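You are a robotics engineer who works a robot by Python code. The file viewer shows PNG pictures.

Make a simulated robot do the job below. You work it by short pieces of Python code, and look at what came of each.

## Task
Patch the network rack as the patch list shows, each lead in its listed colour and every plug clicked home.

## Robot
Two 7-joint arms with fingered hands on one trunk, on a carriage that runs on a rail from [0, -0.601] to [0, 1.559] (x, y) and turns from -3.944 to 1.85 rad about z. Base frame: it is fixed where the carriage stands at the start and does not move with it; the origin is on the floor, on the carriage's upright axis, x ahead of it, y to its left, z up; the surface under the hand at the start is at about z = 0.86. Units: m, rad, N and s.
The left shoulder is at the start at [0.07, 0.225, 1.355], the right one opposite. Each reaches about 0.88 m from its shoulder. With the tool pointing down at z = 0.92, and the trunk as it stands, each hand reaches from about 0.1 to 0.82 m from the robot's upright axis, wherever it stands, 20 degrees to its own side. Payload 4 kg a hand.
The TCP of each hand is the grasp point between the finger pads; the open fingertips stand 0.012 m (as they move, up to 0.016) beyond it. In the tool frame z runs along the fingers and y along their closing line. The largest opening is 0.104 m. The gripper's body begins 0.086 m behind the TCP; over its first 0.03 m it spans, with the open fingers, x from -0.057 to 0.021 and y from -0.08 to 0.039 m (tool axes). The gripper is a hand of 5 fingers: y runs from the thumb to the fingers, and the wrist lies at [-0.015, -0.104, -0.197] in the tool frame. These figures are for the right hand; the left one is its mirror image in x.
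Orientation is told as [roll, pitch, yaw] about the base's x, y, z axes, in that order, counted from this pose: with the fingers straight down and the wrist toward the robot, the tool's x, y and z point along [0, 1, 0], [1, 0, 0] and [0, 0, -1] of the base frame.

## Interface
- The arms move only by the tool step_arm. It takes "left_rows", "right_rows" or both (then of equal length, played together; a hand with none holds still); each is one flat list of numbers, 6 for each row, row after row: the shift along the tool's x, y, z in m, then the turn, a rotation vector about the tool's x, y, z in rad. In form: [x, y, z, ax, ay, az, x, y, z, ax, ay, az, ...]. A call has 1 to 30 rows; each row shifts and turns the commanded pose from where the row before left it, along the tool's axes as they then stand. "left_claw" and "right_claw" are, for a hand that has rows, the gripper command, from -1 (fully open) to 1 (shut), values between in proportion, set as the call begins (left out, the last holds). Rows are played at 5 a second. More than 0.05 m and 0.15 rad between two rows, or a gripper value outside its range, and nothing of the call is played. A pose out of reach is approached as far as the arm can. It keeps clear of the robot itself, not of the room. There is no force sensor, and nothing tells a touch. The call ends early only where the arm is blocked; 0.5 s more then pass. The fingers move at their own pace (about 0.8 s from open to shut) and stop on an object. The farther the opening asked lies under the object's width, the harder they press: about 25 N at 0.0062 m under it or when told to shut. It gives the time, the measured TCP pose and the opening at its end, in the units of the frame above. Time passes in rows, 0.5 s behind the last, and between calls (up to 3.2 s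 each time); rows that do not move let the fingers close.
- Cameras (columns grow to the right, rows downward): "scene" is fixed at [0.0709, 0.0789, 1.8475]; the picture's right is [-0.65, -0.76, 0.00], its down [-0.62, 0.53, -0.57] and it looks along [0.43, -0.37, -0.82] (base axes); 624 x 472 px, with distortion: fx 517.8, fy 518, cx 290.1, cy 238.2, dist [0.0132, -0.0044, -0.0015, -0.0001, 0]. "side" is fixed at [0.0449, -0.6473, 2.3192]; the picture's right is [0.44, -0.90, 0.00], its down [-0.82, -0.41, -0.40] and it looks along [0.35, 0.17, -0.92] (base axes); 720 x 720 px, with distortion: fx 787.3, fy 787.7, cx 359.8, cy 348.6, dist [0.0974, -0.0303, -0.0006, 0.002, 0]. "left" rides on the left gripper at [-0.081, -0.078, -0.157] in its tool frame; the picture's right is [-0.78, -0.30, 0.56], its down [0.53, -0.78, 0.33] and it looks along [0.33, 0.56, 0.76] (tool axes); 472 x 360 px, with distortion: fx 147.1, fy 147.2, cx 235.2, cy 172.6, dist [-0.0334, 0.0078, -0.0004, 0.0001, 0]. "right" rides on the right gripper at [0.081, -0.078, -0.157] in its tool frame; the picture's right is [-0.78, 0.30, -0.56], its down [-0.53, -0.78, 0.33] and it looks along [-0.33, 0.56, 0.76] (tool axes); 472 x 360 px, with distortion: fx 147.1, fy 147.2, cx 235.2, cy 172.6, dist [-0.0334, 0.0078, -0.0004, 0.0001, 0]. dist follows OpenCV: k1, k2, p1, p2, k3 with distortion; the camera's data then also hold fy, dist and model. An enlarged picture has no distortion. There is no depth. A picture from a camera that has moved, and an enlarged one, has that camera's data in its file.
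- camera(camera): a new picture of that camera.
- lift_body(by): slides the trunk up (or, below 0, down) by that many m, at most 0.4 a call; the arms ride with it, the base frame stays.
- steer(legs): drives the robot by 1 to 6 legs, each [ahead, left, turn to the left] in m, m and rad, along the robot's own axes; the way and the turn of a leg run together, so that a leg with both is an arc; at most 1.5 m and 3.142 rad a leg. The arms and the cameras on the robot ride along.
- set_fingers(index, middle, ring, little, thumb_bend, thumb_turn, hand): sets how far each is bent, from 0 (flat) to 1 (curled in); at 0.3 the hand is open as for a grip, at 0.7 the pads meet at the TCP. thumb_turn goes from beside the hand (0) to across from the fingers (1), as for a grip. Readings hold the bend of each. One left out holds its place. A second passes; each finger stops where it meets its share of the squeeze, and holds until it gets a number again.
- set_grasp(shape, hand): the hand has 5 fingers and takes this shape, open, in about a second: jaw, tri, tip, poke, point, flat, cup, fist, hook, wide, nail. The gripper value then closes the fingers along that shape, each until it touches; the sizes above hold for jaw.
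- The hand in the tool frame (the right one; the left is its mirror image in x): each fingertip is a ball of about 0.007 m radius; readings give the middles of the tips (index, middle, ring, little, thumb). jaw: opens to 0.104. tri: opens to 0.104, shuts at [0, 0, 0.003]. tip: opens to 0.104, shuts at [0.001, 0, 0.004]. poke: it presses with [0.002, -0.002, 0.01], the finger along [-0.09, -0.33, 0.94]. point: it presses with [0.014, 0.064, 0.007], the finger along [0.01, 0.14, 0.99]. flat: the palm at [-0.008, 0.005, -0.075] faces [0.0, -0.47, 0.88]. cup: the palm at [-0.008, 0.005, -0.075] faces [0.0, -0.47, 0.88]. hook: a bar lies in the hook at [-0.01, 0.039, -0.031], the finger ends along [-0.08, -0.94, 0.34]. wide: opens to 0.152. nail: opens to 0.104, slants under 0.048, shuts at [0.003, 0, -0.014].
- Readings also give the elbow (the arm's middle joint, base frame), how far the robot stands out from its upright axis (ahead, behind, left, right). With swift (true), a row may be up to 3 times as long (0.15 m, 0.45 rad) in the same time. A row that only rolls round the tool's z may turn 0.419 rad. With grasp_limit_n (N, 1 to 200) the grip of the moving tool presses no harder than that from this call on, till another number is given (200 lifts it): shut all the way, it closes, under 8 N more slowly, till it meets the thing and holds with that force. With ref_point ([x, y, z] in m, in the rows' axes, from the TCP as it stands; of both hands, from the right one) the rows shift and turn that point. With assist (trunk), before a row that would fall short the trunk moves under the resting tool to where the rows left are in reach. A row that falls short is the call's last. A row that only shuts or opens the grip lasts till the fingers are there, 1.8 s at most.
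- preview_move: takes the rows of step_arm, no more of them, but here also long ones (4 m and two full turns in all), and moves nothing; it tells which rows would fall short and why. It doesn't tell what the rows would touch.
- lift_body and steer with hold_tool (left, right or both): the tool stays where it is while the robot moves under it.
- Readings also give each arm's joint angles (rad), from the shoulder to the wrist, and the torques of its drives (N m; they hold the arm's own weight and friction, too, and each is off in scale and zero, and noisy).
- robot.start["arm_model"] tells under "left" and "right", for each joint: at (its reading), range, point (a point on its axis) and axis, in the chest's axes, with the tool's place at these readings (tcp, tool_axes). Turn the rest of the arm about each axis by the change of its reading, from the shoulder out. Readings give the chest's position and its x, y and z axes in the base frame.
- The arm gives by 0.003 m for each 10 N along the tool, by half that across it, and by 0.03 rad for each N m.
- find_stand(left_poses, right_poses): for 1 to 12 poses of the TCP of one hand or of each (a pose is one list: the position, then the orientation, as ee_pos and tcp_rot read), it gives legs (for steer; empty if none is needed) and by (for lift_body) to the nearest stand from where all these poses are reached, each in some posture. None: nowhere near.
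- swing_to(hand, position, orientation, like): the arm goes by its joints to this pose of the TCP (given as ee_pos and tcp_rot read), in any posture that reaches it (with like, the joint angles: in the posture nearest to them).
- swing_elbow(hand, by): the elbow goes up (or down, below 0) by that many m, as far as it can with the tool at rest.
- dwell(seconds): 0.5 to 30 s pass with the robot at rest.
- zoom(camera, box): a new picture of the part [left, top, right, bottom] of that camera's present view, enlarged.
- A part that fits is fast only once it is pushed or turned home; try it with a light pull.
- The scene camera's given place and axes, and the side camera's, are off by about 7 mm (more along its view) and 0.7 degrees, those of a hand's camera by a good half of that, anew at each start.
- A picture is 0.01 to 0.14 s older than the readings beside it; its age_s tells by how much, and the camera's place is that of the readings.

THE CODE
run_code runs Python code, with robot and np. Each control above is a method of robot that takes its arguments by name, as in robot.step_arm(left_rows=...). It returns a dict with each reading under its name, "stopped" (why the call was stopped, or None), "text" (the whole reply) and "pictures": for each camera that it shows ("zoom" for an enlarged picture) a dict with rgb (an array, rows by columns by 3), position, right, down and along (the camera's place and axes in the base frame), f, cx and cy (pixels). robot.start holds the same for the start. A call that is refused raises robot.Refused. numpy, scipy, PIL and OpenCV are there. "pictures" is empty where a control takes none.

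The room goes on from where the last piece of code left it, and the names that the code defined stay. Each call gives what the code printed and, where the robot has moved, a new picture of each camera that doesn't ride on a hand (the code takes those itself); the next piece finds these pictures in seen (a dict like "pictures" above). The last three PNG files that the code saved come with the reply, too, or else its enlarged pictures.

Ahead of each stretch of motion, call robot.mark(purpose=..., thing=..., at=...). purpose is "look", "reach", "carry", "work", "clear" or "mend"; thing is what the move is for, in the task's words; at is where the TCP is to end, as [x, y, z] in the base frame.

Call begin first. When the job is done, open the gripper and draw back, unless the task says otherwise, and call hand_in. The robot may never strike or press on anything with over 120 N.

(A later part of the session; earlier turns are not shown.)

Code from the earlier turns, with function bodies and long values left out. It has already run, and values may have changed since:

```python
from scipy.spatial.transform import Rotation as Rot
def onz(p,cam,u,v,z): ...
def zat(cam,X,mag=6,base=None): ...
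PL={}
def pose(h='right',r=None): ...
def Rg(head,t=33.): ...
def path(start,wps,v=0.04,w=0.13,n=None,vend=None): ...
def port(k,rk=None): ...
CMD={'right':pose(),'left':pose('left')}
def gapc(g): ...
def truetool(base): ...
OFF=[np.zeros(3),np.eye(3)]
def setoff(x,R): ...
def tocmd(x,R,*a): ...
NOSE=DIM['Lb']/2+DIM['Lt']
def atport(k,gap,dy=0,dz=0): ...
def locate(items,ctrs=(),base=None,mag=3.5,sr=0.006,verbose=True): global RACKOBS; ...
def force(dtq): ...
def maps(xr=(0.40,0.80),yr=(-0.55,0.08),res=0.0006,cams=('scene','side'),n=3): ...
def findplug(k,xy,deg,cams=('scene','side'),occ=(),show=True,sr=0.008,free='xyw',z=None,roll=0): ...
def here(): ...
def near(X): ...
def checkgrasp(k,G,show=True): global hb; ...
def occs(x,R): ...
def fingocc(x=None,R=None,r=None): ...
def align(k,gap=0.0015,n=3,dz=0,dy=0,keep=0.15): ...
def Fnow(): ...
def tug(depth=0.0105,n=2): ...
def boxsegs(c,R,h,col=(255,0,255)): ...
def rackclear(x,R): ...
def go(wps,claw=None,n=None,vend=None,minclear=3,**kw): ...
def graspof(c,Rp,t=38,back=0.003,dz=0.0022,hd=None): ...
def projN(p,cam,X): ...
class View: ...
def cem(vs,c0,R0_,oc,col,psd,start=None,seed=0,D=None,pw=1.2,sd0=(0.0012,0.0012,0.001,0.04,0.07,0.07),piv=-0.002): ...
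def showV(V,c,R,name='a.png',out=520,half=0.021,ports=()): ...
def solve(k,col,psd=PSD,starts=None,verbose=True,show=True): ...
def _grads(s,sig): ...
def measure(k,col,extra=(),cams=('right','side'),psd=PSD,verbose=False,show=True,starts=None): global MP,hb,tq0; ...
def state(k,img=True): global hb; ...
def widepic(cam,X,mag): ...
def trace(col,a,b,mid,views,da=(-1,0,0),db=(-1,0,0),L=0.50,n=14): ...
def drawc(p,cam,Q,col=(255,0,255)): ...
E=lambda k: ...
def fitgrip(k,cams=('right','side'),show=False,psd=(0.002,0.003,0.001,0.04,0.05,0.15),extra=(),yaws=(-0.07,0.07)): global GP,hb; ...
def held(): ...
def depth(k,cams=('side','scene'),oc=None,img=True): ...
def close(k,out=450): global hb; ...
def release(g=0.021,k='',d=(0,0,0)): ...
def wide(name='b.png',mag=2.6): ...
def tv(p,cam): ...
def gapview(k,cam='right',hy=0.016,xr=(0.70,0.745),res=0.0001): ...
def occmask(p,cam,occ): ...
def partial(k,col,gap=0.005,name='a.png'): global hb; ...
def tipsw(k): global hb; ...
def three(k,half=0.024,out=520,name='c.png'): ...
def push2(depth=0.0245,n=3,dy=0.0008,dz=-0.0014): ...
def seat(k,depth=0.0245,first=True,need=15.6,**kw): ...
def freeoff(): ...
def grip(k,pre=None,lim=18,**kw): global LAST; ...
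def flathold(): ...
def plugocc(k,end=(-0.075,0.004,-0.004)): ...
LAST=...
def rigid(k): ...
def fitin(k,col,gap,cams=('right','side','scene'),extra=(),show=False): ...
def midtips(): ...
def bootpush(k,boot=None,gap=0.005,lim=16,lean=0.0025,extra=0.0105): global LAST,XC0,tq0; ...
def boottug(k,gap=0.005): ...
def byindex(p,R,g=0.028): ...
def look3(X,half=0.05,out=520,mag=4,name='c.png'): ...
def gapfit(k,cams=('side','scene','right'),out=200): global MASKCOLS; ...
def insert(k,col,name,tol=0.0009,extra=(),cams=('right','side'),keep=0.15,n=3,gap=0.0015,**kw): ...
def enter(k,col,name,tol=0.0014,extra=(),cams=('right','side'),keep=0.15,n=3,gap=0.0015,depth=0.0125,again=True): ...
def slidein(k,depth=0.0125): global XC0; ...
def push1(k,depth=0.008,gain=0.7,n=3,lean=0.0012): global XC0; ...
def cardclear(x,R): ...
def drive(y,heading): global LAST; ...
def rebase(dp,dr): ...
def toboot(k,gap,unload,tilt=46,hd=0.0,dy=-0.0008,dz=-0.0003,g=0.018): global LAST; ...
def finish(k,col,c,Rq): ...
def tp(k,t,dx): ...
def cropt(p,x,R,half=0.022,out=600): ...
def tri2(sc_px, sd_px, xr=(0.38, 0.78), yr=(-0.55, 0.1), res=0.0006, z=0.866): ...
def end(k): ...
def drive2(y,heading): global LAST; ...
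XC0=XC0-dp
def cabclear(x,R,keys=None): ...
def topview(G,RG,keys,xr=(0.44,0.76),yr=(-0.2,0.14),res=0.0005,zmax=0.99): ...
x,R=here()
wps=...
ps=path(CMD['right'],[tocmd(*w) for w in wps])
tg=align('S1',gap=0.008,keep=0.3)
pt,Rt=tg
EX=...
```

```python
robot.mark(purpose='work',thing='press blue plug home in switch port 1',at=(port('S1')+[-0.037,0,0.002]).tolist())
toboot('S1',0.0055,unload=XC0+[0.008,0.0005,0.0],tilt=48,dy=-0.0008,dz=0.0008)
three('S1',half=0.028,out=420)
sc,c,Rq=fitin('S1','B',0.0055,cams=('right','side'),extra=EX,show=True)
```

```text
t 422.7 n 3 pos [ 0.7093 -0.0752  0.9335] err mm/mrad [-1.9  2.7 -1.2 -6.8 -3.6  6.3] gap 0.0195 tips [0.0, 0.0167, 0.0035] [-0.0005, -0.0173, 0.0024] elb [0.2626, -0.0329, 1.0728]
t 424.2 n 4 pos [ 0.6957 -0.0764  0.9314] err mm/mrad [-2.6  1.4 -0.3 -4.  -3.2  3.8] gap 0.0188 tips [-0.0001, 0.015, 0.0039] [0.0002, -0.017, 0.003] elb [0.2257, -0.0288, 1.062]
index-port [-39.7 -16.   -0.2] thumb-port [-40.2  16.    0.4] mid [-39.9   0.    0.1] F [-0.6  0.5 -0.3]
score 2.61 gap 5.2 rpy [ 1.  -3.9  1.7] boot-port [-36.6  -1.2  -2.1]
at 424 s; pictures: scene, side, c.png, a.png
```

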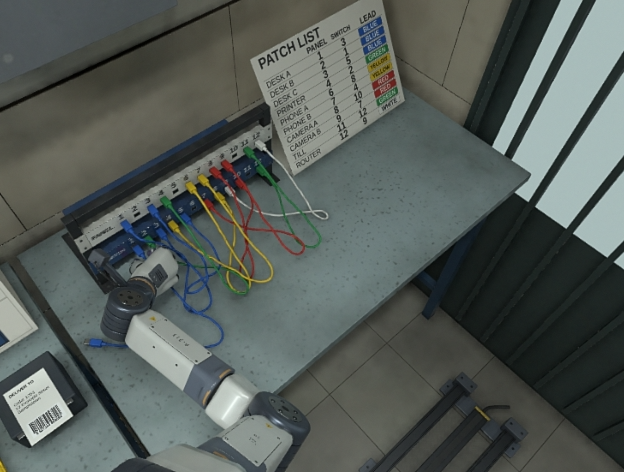

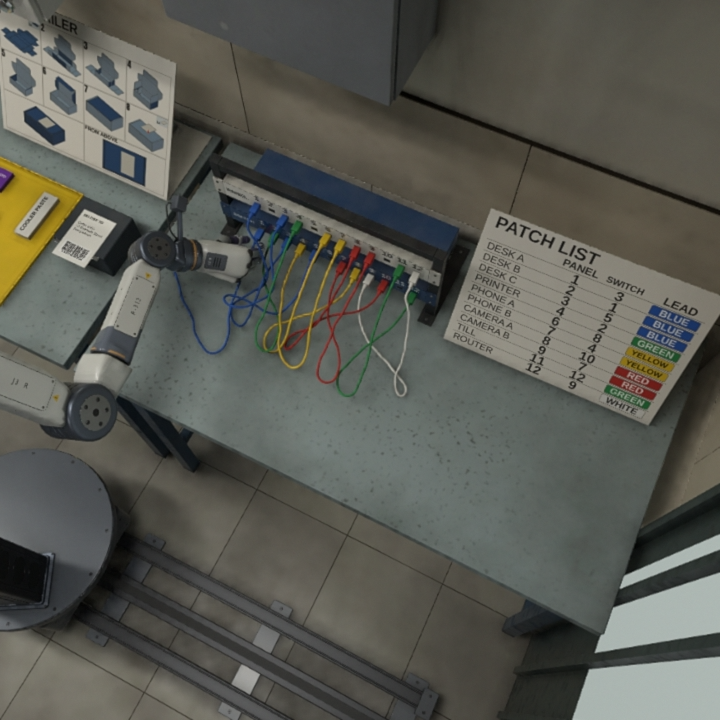

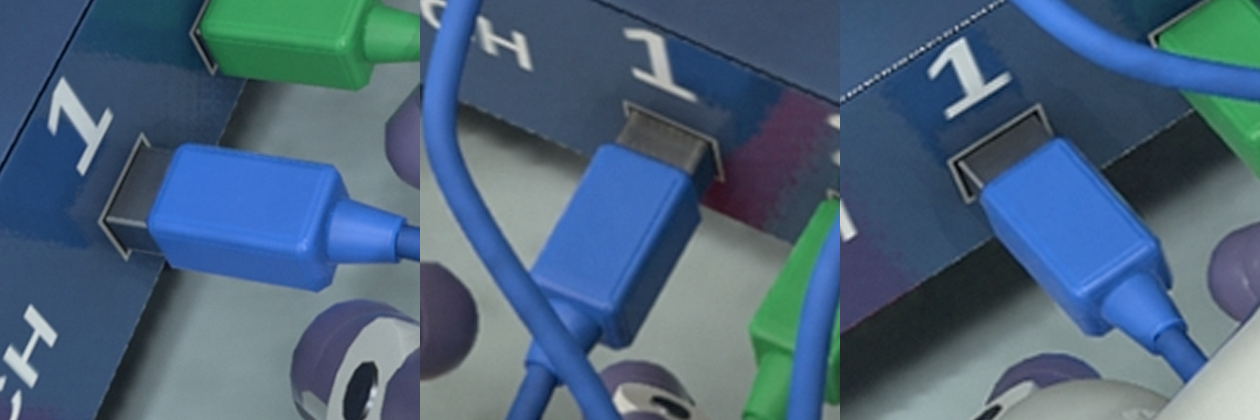

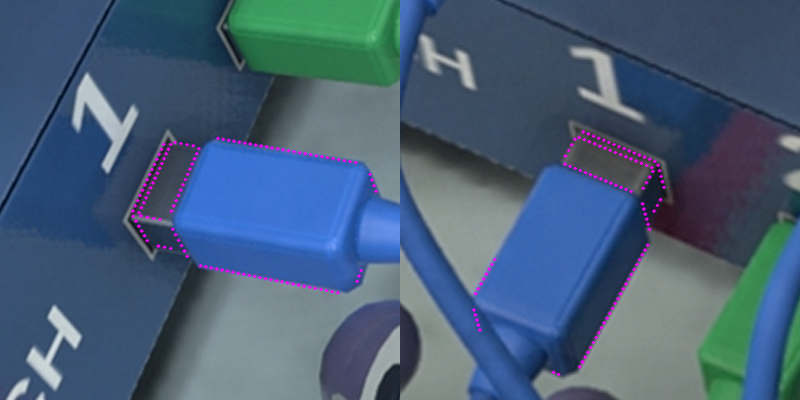

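```python
finish('S1','B',c,Rq)
```

```text
adjust [ 3.8  0.  -2.2]
t 425.0 n 1 pos [ 0.6993 -0.0763  0.9284] err mm/mrad [-2.8  1.5 -1.1 -4.  -3.2  3.8] gap 0.0188 tips [-0.0001, 0.015, 0.0039] [0.0002, -0.017, 0.003] elb [0.2258, -0.0252, 1.0619]
t 426.5 n 1 pos [ 0.698  -0.0764  0.9282] err mm/mrad [-4.1  1.4 -1.3 -4.  -3.2  3.8] gap 0.0 tips [0.0004, 0.0081, 0.0047] [-0.0001, -0.0083, 0.0026] elb [0.2258, -0.0252, 1.0619]
index-port [-36.2  -9.2  -3.2] thumb-port [-38.1   7.2  -2.3] mid [-37.2  -1.   -2.8] F [0. 0. 0.]
t 427.8 n 4 pos [ 0.7062 -0.0754  0.9283] err mm/mrad [-11.6  -1.2  -2.1  -6.    3.8  -6.2] gap 0.0 tips [0.0004, 0.0081, 0.0047] [-0.0013, -0.0071, 0.0037] elb [0.2388, -0.0235, 1.0624]
index-port [-28.9  -7.9  -3. ] thumb-port [-30.7   7.3  -3.7] mid [-29.8  -0.3  -3.4] F [21.6  2.6 -0.9]
t 428.6 n 2 pos [ 0.7039 -0.075   0.9296] err mm/mrad [ 0.3  1.7 -2.6 -3.  -2.2  0.8] gap 0.0 tips [0.0004, 0.0081, 0.0047] [0.0, -0.007, 0.0031] elb [0.2317, -0.0263, 1.06]
index-port [-31.1  -7.7  -1.8] thumb-port [-32.5   7.4  -1.1] mid [-31.8  -0.1  -1.5] F [-5.8  2.2  2. ]
at 429 s; pictures: scene, side, c.png, s.png
```

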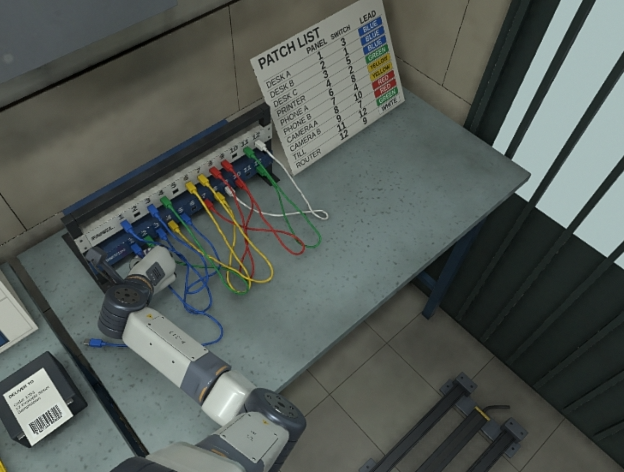

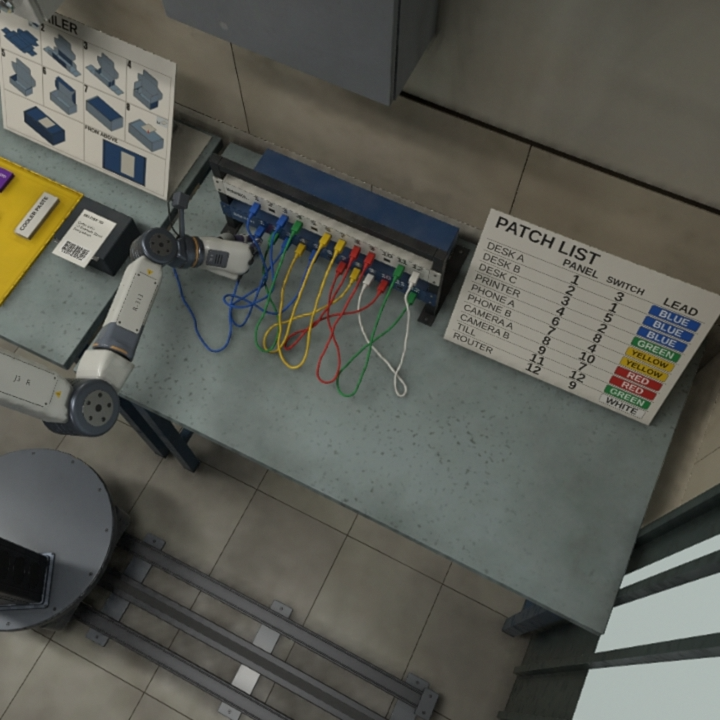

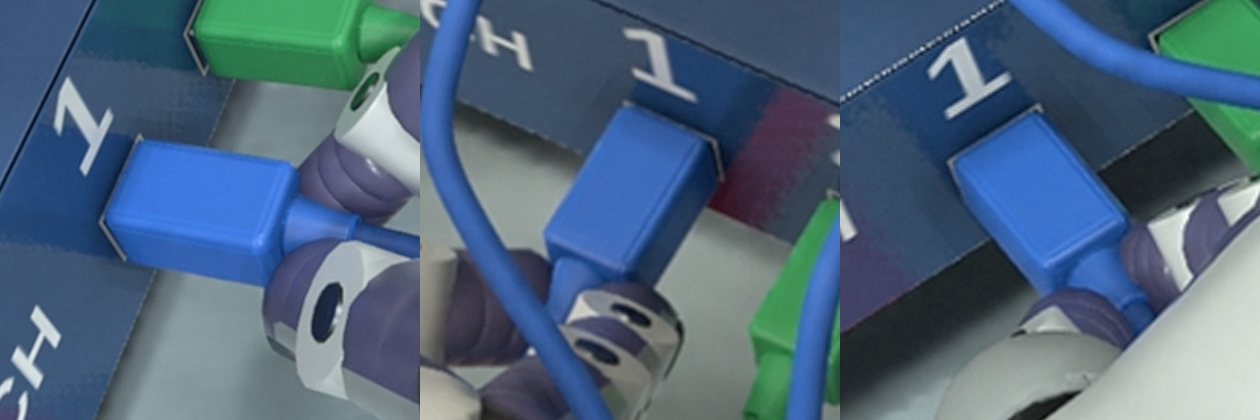

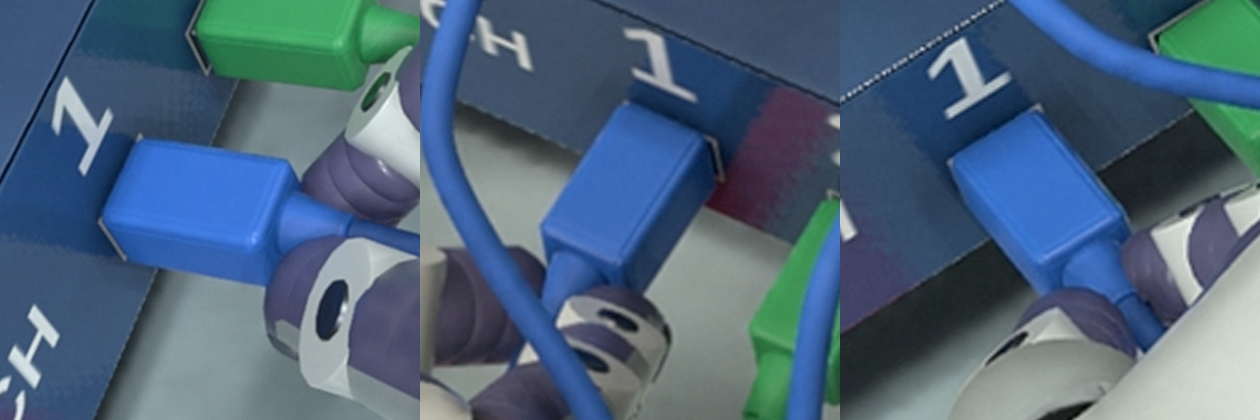

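```python
MASKCOLS=''
X=onz(seen['scene'],'scene',96,343,0.868); X2=onz(seen['scene'],'scene',120,346,0.863); d=X-X2; print(X,np.degrees(np.arctan2(d[1],d[0])))
findplug('B1',X[:2],np.degrees(np.arctan2(d[1],d[0])),cams=('scene',))
maps((0.40,0.78),(-0.25,0.25),0.0007)
```

```text
[0.6281 0.0973 0.868 ] 44.05252615335519
B1 score 0.85 [0.6291 0.0972 0.8658] rpy [ 0.   0.  43.3] [89] 0.098
at 429 s; pictures: p.png, m_scene.png, m_side.png
```

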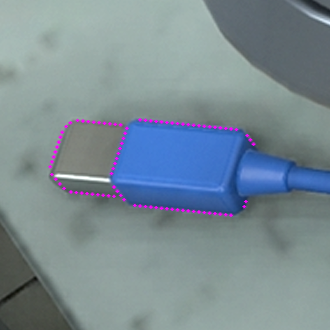

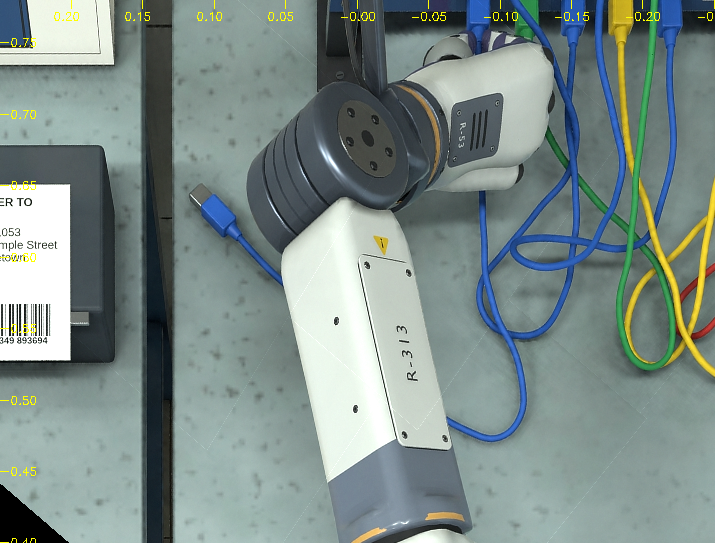

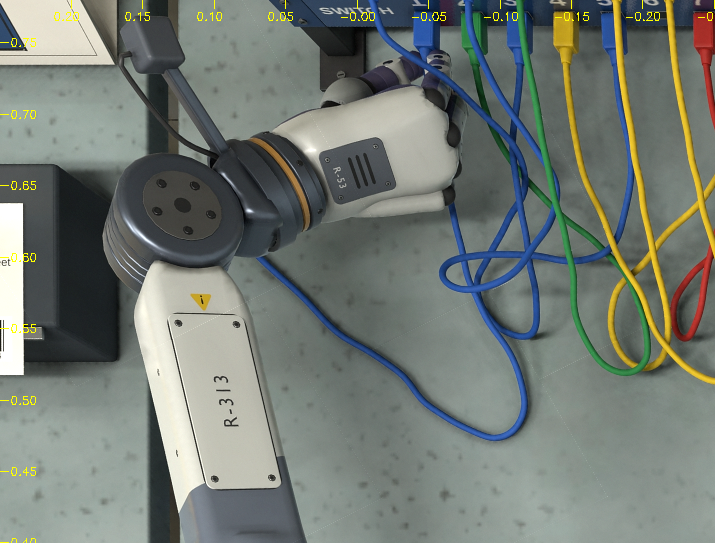

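```python
release(0.016,'in switch port 1',d=(0.002,0,-0.0005))
OFF[0]=np.array([-0.0015,0.0008,0.0008]); OFF[1]=Rot.from_rotvec([-0.004,-0.003,0.005]).as_matrix()
c,Rp=PL['B1']; G,RG=graspof(c,Rp,t=38,back=0.0055,dz=0.002)
x,R=here(); robot.mark(purpose='reach',thing='blue lead second plug',at=G.tolist())
wps=[(x+[-0.016,0.006,0.024],Rg(0,47),0.018),(np.array([0.655,0.0,0.968]),Rg(0.3,42),0.03),(np.array([0.626,0.08,0.935]),Rg(0.68,38),0.03),(G+[0,-0.001,0.026],RG,0.02)]
go(wps,claw=gapc(0.025))
hb=robot.camera(camera='right')['pictures']['right']; locate([],near(pose()[0]),hb); x,R=truetool(hb); setoff(x,R)
findplug('B1',c[:2],43,cams=('right','scene','side'),occ=fingocc(x,R))
```

```text
t 429.3 n 1 pos [ 0.704  -0.0743  0.9318] err mm/mrad [-1.6  2.4  0.1 -6.  -2.2  7.8] gap 0.0141 tips [0.0002, 0.0137, 0.0038] [-0.0006, -0.0142, 0.0031] elb [0.2317, -0.0263, 1.06]
t 432.7 n 11 pos [0.6209 0.0908 0.8942] err mm/mrad [-4.   1.5 -1.6 -2.  -0.8  1.8] gap 0.0267 tips [-0.0005, 0.0195, 0.0039] [-0.0005, -0.0201, 0.0034] elb [0.1821, -0.0858, 1.095]
locate n 52 / 52 pe [-1.   0.2 -0.2  0.   0.4 -2.2] med px 0.1
true-cmd mm [-3.4  1.3 -1.8] mrad [-2.7 -0.9  3.9]
B1 score 0.63 [0.6289 0.0971 0.8658] rpy [ 0.   0.  42.9] [63, 45, 13] 0.091
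at 433 s; pictures: scene, side, p.png
```

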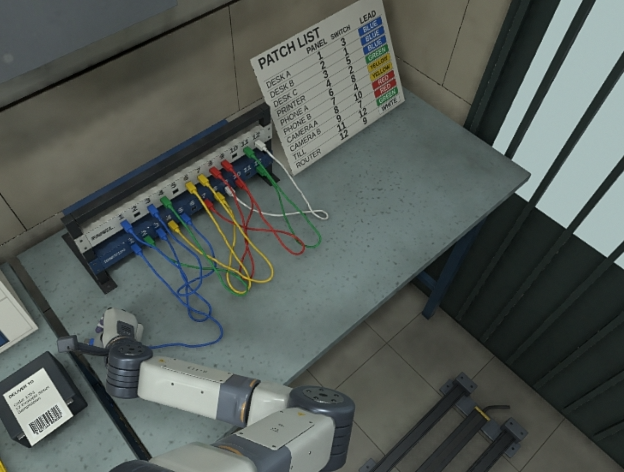

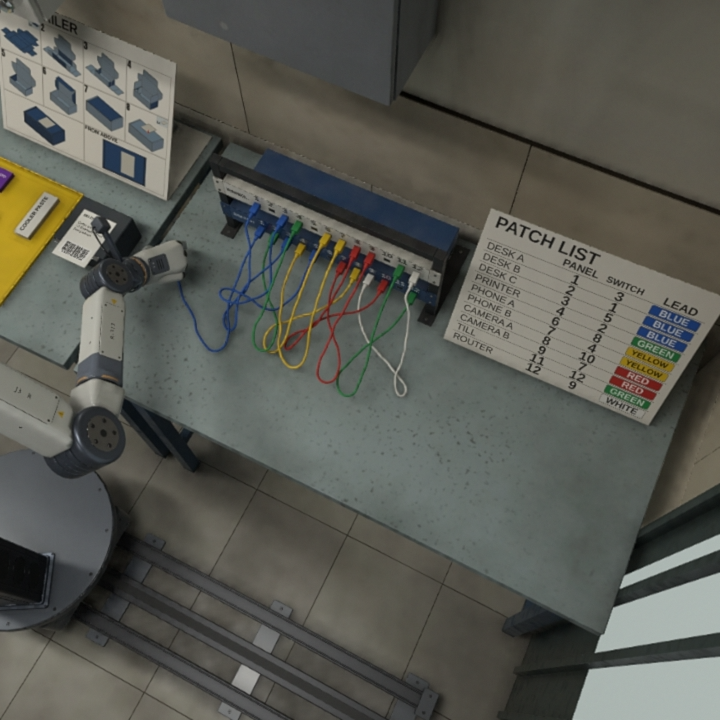

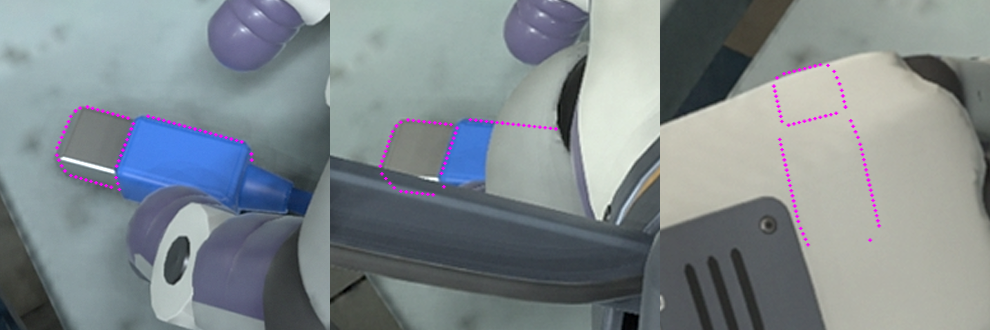

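```python
c,Rp=PL['B1']; G,RG=graspof(c,Rp,t=38,back=0.005,dz=0.002)
OFF[0]=np.array([-0.003,0.0012,-0.0008])
go([(G,RG,0.012)],n=3)
x,R=checkgrasp('B1',G,show=False); d=G-x; print(d)
assert np.abs(d).max()<0.003
x,R=grip('B1',lim=18,show=True,cams=('right','scene')); print(LAST['right_bend'])
T=np.array(LAST['right_fingertips']); print('tips in plug frame',(x+T[[0,4]]@R.T-GP['c'])@GP['Rp'])
maps((0.42,0.78),(-0.30,0.15),0.0006)
```

```text
t 433.8 n 3 pos [0.6243 0.091  0.8723] err mm/mrad [-2.2  0.8  0.9 -0.  -0.8 10.7] gap 0.0274 tips [-0.0005, 0.0195, 0.0039] [0.0004, -0.0203, 0.0033] elb [0.1807, -0.0731, 1.0863]
locate n 37 / 37 pe [ 0.2  0.8  0.7 -1.  -0.5  0.9] med px 0.04
true-cmd mm [-2.4  1.1  0.2] mrad [-1.  -0.6 10.8]
true-target mm [ 0.6 -0.1  1. ]
[-0.0006  0.0001 -0.001 ]
t 434.8 n 1 pos [0.6236 0.0905 0.8706] err mm/mrad [-2.9  0.3 -0.8  0.7 -0.2  9.7] gap 0.0188 tips [0.0013, 0.0125, 0.0031] [0.0012, -0.0131, 0.0028] elb [0.1772, -0.0713, 1.0835]
settled 0.0194 [0.0013, 0.0125, 0.0031] [0.0017, -0.0129, 0.0013]
locate n 37 / 37 pe [-0.6 -0.3  0.1 -0.1 -0.3  0.3] med px 0.05
grip score 2.82 plug [0.6283 0.0974 0.8668] rpy [-0.6  2.  44.3] in tool [ 0.0034 -0.0014  0.0068] yaw vs hand 1.0
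[0.67, 1.0, 1.0, 1.0, 0.63, 1.0]
tips in plug frame [[-0.0042 -0.0138  0.0013]
 [-0.0046  0.0116  0.0033]]
at 435 s; pictures: scene, side, g.png, m_scene.png, m_side.png
```

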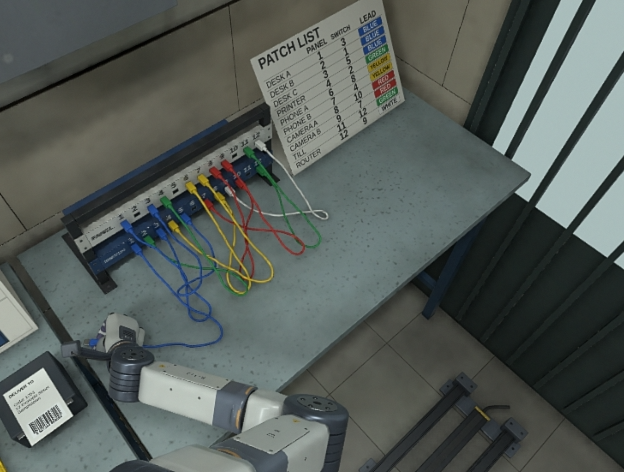

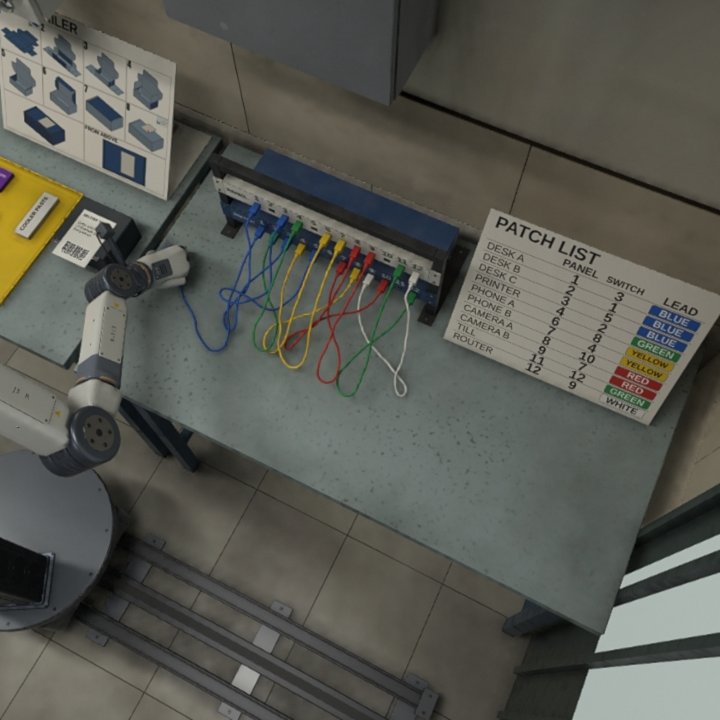

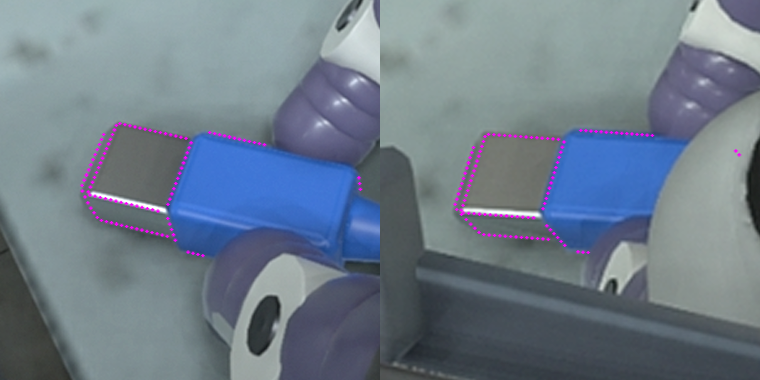

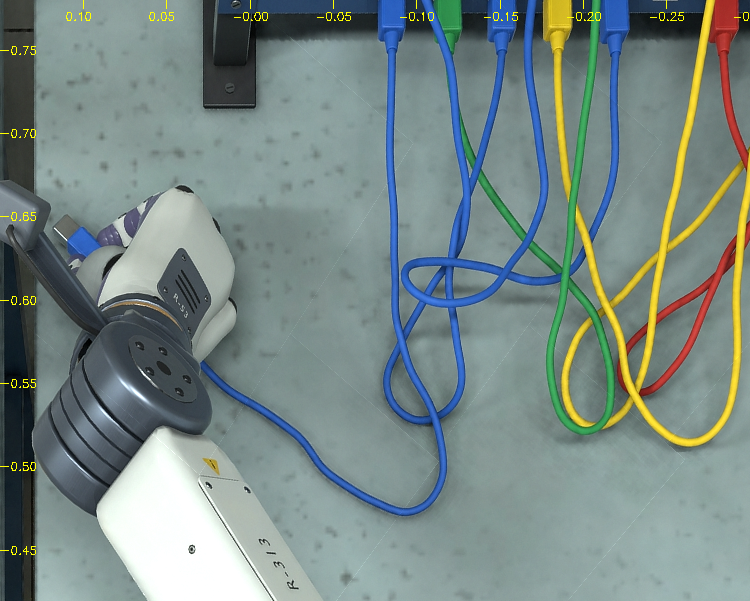

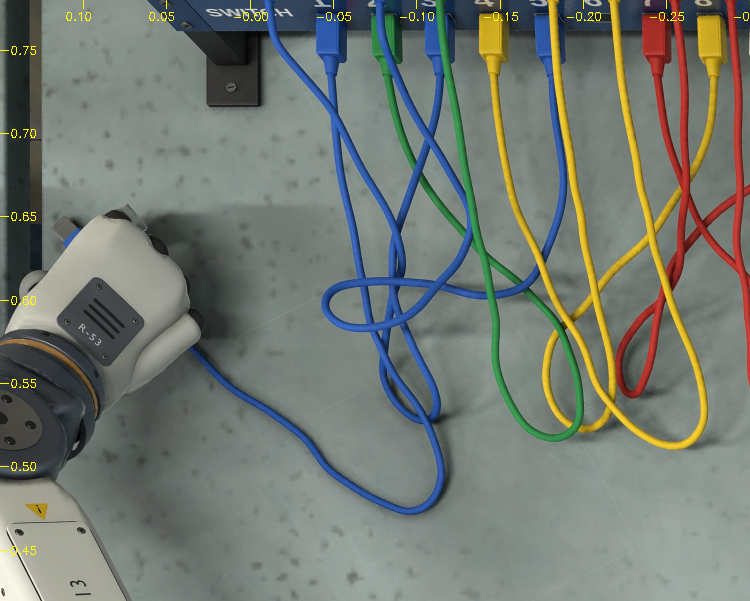

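```python
GP['c']=GP['x']+GP['R']@np.array([0.003,-0.001,0.0078]); flathold()
OFF[0]=np.array([-0.002,0.0018,-0.0015]); OFF[1]=Rot.from_rotvec([-0.004,-0.002,0.005]).as_matrix()
x,R=here(); tg=atport('P2',0.009); print(tg[0],np.degrees(Rot.from_matrix(tg[1]@Rg(0,38).T).as_rotvec()))
robot.mark(purpose='carry',thing='blue lead plug to panel port 2',at=tg[0].tolist())
wps=[(x+[-0.004,-0.005,0.035],R,0.02),(np.array([0.595,0.025,1.0]),Rg(0.45,38),0.033),(np.array([0.605,-0.065,1.048]),Rg(0.15,38),0.03),(np.array([0.65,-0.106,1.045]),tg[1],0.022)]
go(wps); print(LAST['right_bend'])
MASKCOLS='GY'
e=measure('P2','B',cams=('right','side'),psd=(0.002,0.002,0.002,0.06,0.12,0.12),show=False); showV(MP['V'],MP['c'],MP['Rp'],out=420); wide()
print('in tool',MP['R'].T@(MP['c']-MP['x']),MP['sc'])
```

```text
[ 0.6971 -0.107   1.0182] [ 0.0729  1.6969 -0.9227]
t 438.4 n 13 pos [ 0.6501 -0.1075  1.0454] err mm/mrad [-1.9  0.3 -1.1 -2.   1.6  6.9] gap 0.0128 tips [0.0012, 0.0116, 0.0047] [0.0035, -0.0123, 0.003] elb [0.2285, -0.1049, 1.1224]
[0.66, 1.0, 1.0, 1.0, 0.66, 1.0]
locate n 54 / 54 pe [-0.6 -0.2 -0.4 -0.  -0.1 -0.4] med px 0.11
true-cmd mm [-2.8  0.4 -0.1] mrad [-2.1  0.8  7.1]
  score 3.311 nose [-55.37  -3.75  28.6 ] rpy [ 3.9 -2.6 -6.4] slip [ 1.7 -0.3 -0.8] [ 3.6 -3.  -6.5]
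  score 3.309 nose [-55.37  -3.75  28.6 ] rpy [ 3.8 -2.6 -6.4] slip [ 1.7 -0.3 -0.8] [ 3.6 -3.  -6.4]
  score 3.309 nose [-55.37  -3.75  28.6 ] rpy [ 3.8 -2.6 -6.4] slip [ 1.7 -0.3 -0.8] [ 3.6 -3.  -6.5]
  score 3.309 nose [-55.37  -3.75  28.6 ] rpy [ 3.8 -2.6 -6.4] slip [ 1.7 -0.3 -0.8] [ 3.6 -3.  -6.5]
in tool [ 0.0039 -0.0005  0.0094] 3.311244456683787
at 439 s; pictures: scene, side, a.png, b.png
```

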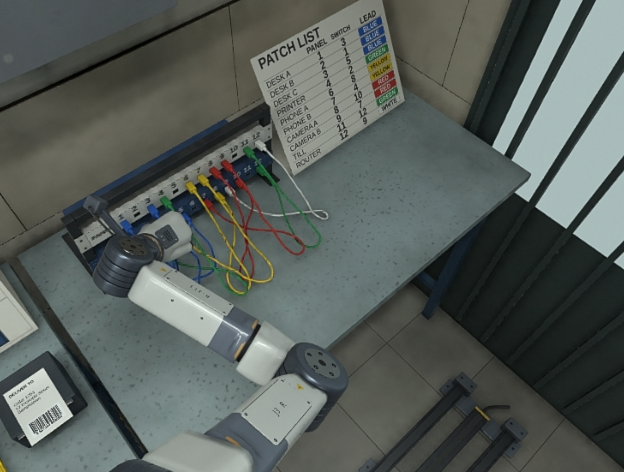

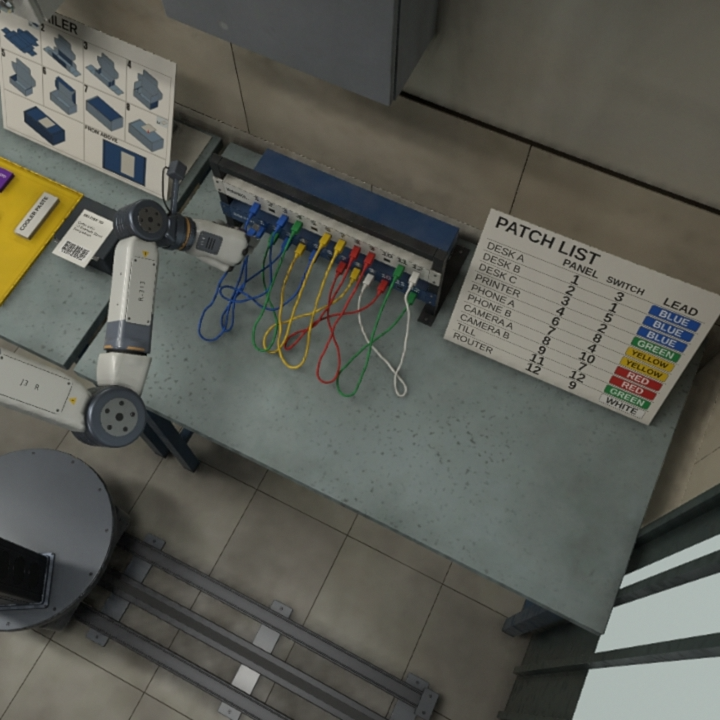

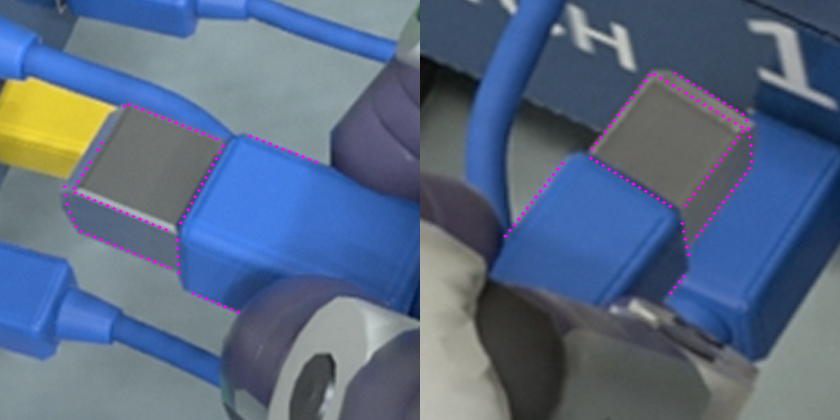

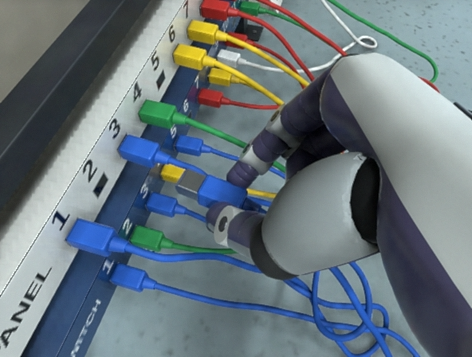

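```python
tg=align('P2',gap=0.007,keep=0.35); pt,Rt=tg
print(pt,np.degrees(Rot.from_matrix(Rt@Rg(0,38).T).as_rotvec()))
OFF[0]=np.array([-0.002,0.0015,-0.0008])
go([(pt+[-0.016,0,0.007],Rt,0.016),(pt,Rt,0.008)],minclear=0)
EX=plugocc('P3')+plugocc('P1',end=(-0.07,-0.022,-0.02))
e=measure('P2','B',extra=EX,show=False); showV(MP['V'],MP['c'],MP['Rp'],ports=['P2'],out=420); wide()
```

```text
[ 0.6976 -0.1058  1.0189] [-2.3314  3.7022  3.2802]
t 440.1 n 6 pos [ 0.6986 -0.1053  1.0195] err mm/mrad [-1.   2.  -0.2 -2.3  0.2  3.3] gap 0.0128 tips [0.0012, 0.0116, 0.0047] [0.0016, -0.013, 0.0026] elb [0.2677, -0.0989, 1.1269]
locate n 35 / 35 pe [ 0.   0.9  0.7 -2.  -0.6 -1.1] med px 0.18
true-cmd mm [-0.9  2.1 -0.3] mrad [0.4 2.2 2.2]
  score 2.495 nose [-6.7   1.67 -0.49] rpy [-1.4  1.8 -0.1] slip [-0.8 -0.   0.3] [-2.8  2.7  2.5]
  score 2.371 nose [-5.87  1.83  0.27] rpy [-0.9 -2.7  0.4] slip [ 0.1 -0.1 -1.1] [-2.3 -1.8  2.9]
  score 2.371 nose [-5.88  1.84  0.28] rpy [-0.9 -2.7  0.5] slip [ 0.1 -0.1 -1.1] [-2.3 -1.8  3. ]
  score 2.371 nose [-5.88  1.83  0.27] rpy [-0.9 -2.7  0.4] slip [ 0.1 -0.1 -1.1] [-2.3 -1.8  2.9]
at 440 s; pictures: scene, side, a.png, b.png
```

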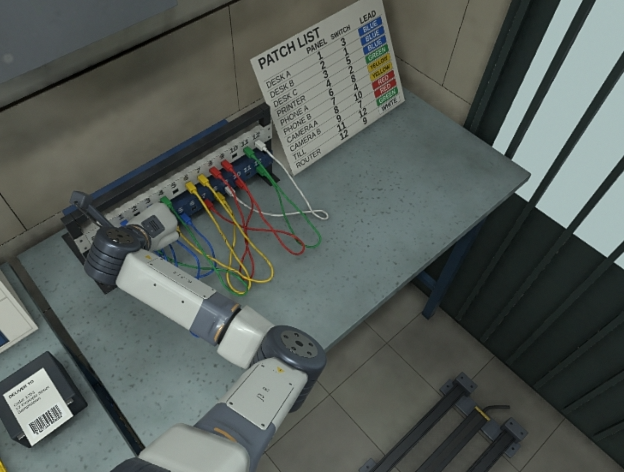

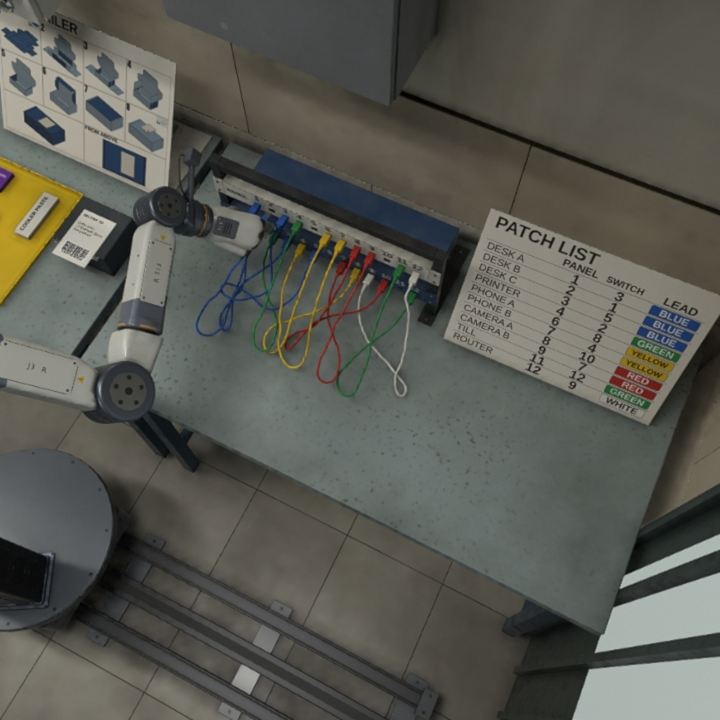

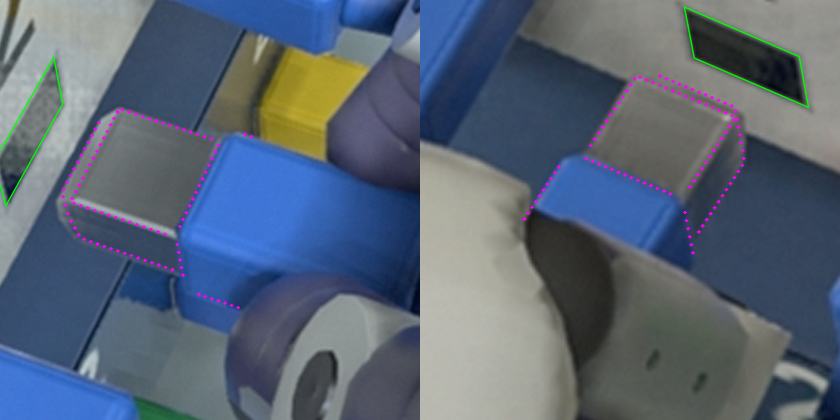

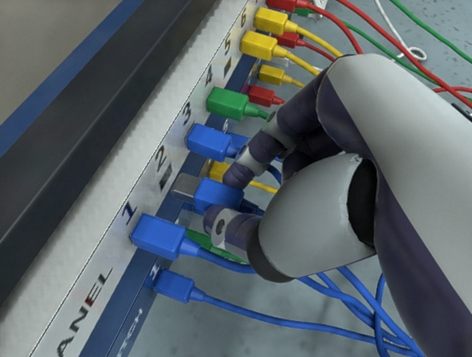

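```python
enter('P2','B','blue',extra=EX,keep=0.5)
```

```text
t 441.2 n 3 pos [ 0.7036 -0.1064  1.0184] err mm/mrad [-1.1  2.7 -1.2 -2.3  0.3  6.5] gap 0.0128 tips [0.0012, 0.0116, 0.0047] [0.0016, -0.013, 0.0026] elb [0.2683, -0.0977, 1.1255]
locate n 34 / 34 pe [ 0.  -0.9  0.5 -2.4  0.4 -0.4] med px 0.24
true-cmd mm [-1.7  1.9 -0.4] mrad [-0.6 -0.   8.4]
  score 2.575 nose [-2.23 -0.01  0.15] rpy [-0.7  0.5  0.1] slip [-0.   0.2  0.2] [ 0.1 -0.2 -0.2]
  score 2.571 nose [-2.23  0.05  0.12] rpy [-0.8  0.5  0.4] slip [-0.   0.1  0.1] [-0.  -0.3  0. ]
t 442.5 n 4 pos [ 0.7172 -0.1073  1.0183] err mm/mrad [-2.2  0.7 -0.4 -3.4  2.2  7.5] gap 0.013 tips [0.001, 0.0092, 0.003] [-0.0008, -0.0071, 0.001] elb [0.2793, -0.0938, 1.1268]
entered [11.1 -0.2 -0.1]
index-port [-18.9 -10.4   3.8] thumb-port [-22.5   5.7   3.9] mid [-20.7  -2.3   3.9] F [4.  1.1 0.1]
at 443 s; pictures: scene, side, a.png, c.png
```

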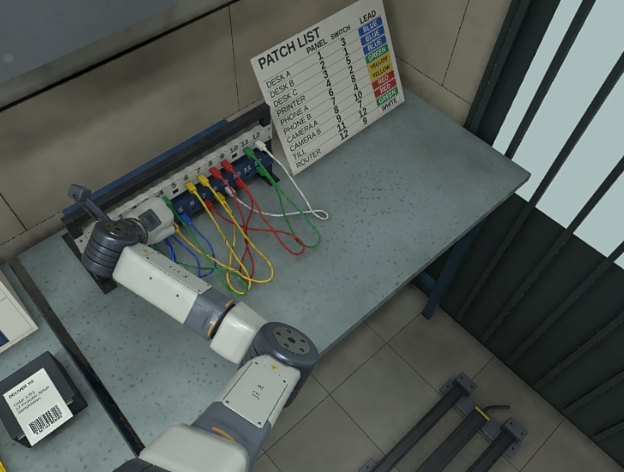

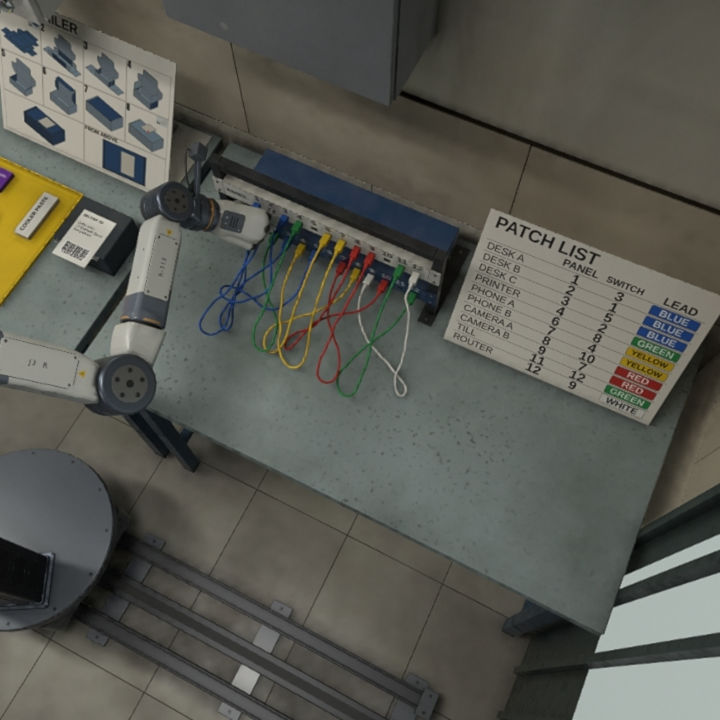

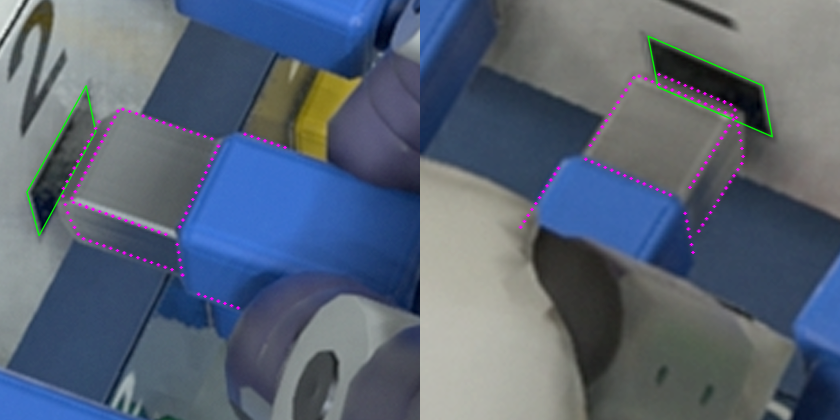

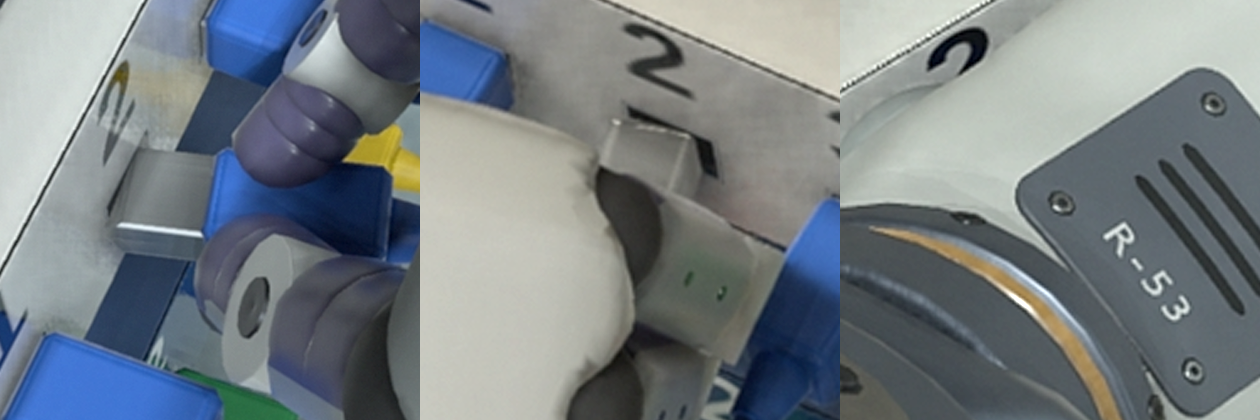

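```python
print(LAST['right_fingertips'],LAST['right_bend'],LAST['right_finger_gap'])
hb=robot.camera(camera='right')['pictures']['right']; locate([],near(port('P2')-[0,-0.02,0]),hb); x,R=truetool(hb)
look3(port('P2')+[-0.022,0,-0.004],half=0.034,out=620,mag=5.5); wide(mag=2.2)
```

```text
[[0.001, 0.0092, 0.003], [-0.0094, -0.0031, -0.0598], [-0.0257, -0.0049, -0.0668], [-0.0363, -0.0058, -0.0705], [-0.0008, -0.0071, 0.001]] [0.7, 1.0, 1.0, 1.0, 0.66, 1.0] 0.013
locate n 23 / 23 pe [-0.2  0.8  0.4 -0.6 -0.5 -0.9] med px 0.08
at 443 s; pictures: c.png, b.png
```

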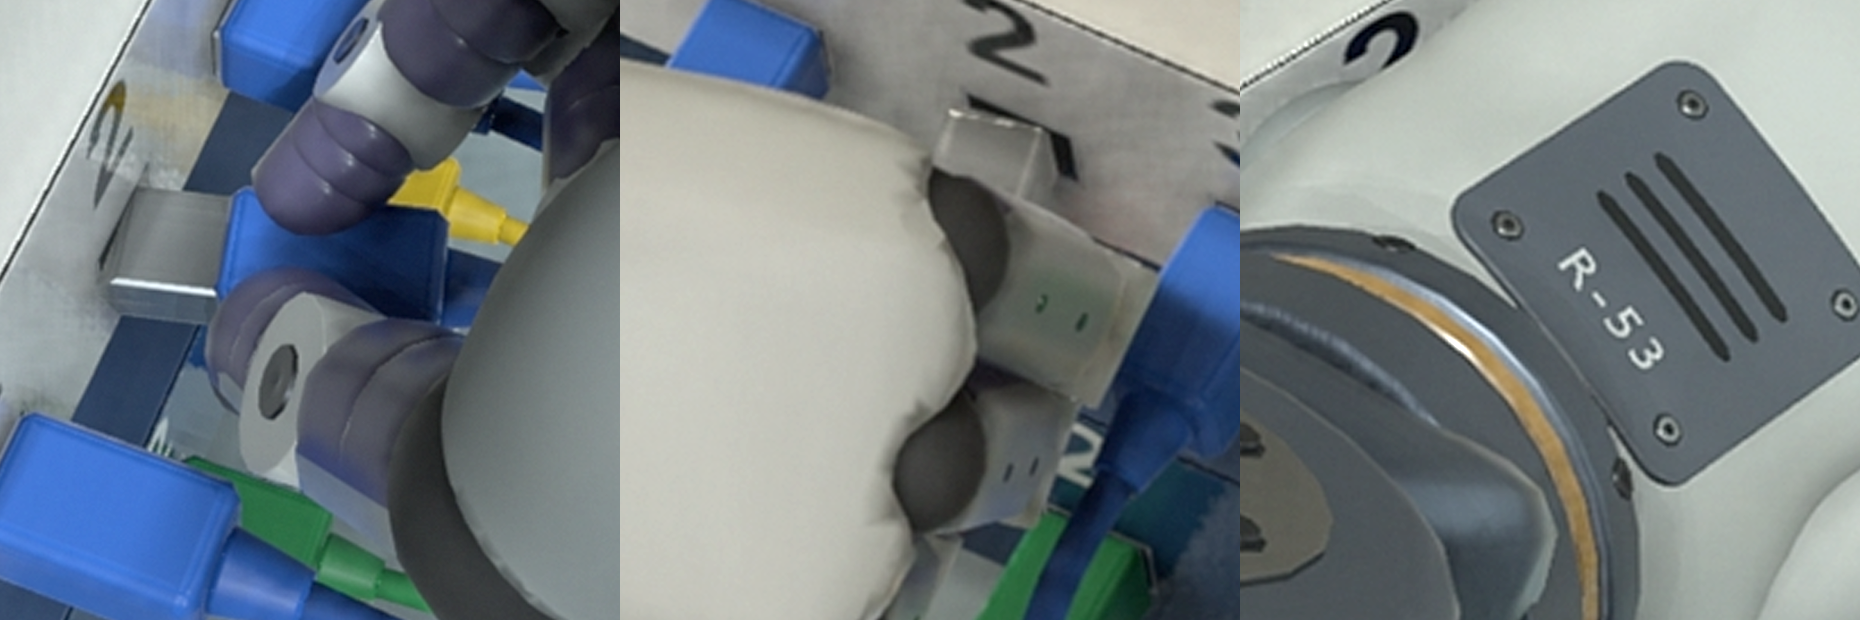

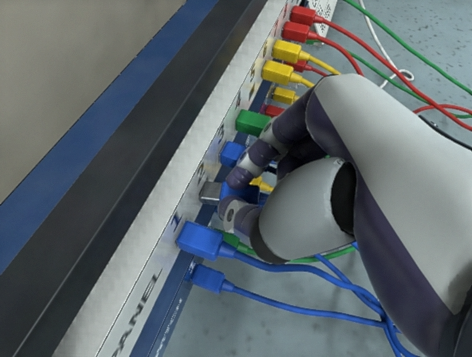

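```python
MASKCOLS='GY'
X=port('P2')+[-0.02,0,0]; vs=[]
for cam in('right','side'):
    p=zat(cam,X,6,hb if cam=='right' else None); vs.append((p,cam))
    if cam=='right': p['_pe']=hb['_pe']
T=np.array(LAST['right_fingertips']); print('tips-port',(x+T[[0,4]]@R.T-port('P2'))*1e3)
oc=occs(x,R)
for c_ in oc: oc[c_]=oc[c_]+plugocc('P3')+plugocc('P1',end=(-0.07,-0.022,-0.02))
res=[]
for i,(rl,pt_,yw) in enumerate([(0,-10,10),(15,-10,10),(-15,-10,10),(0,-20,10),(20,-20,15),(-20,-20,15),(0,0,15),(25,-10,10)]):
    Rq=Rot.from_euler('xyz',np.radians([rl,pt_,yw])).as_matrix(); c0=port('P2')+[-0.001,0.002,0.0]-Rq[:,0]*NOSE
    o=cem(vs,c0,Rq,oc,'B',(0.004,0.004,0.004,0.5,0.5,0.5),None,i,sd0=(0.0012,0.0012,0.0012,0.12,0.1,0.08),piv=NOSE); res.append(o)
    print('%.2f'%o[0],'nose',np.round((o[1]+o[2][:,0]*NOSE-port('P2'))*1e3,1),'c',np.round((o[1]-port('P2'))*1e3,1),np.degrees(Rot.from_matrix(o[2]).as_euler('xyz')).round(1))
o=max(res,key=lambda o:o[0]); showV(o[4],o[1],o[2],ports=['P2'],out=700,half=0.026)
print('tips in plug',((x+T[[0,4]]@R.T-o[1])@o[2])*1e3)
```

```text
tips-port [[-18.8912 -10.3906   3.8033]
 [-22.4739   5.7363   3.9277]]
2.36 nose [ 1.2  2.3 -0.6] c [-23.7  -2.1   0.7] [ 2.5  2.8 10. ]
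2.38 nose [ 1.2  2.3 -0.7] c [-23.7  -1.9   1.1] [3.1 4.  9.5]
2.23 nose [ 1.4  1.1 -0.8] c [-23.5  -3.3  -0.5] [-15.2   0.6   9.9]
2.19 nose [1.3 0.2 2.5] c [-22.5  -3.   -5.5] [-20.5 -18.4   7.7]
2.27 nose [ 1.3  2.6 -0.2] c [-23.2  -3.2  -1.5] [ 3.1 -3.  13.4]
2.36 nose [ 1.9  0.7 -0.3] c [-22.6  -5.3  -1.7] [-25.7  -3.1  13.8]
2.43 nose [ 1.   2.5 -1. ] c [-23.7  -2.6   0.8] [-2.5  3.9 11.7]
2.43 nose [ 1.1  2.6 -0.9] c [-23.6  -2.7   0.4] [-2.3  3.  12. ]
tips in plug [[ 2.9206 -8.7089  2.8746]
 [ 2.6814  7.7893  3.7   ]]
at 443 s; pictures: a.png
```

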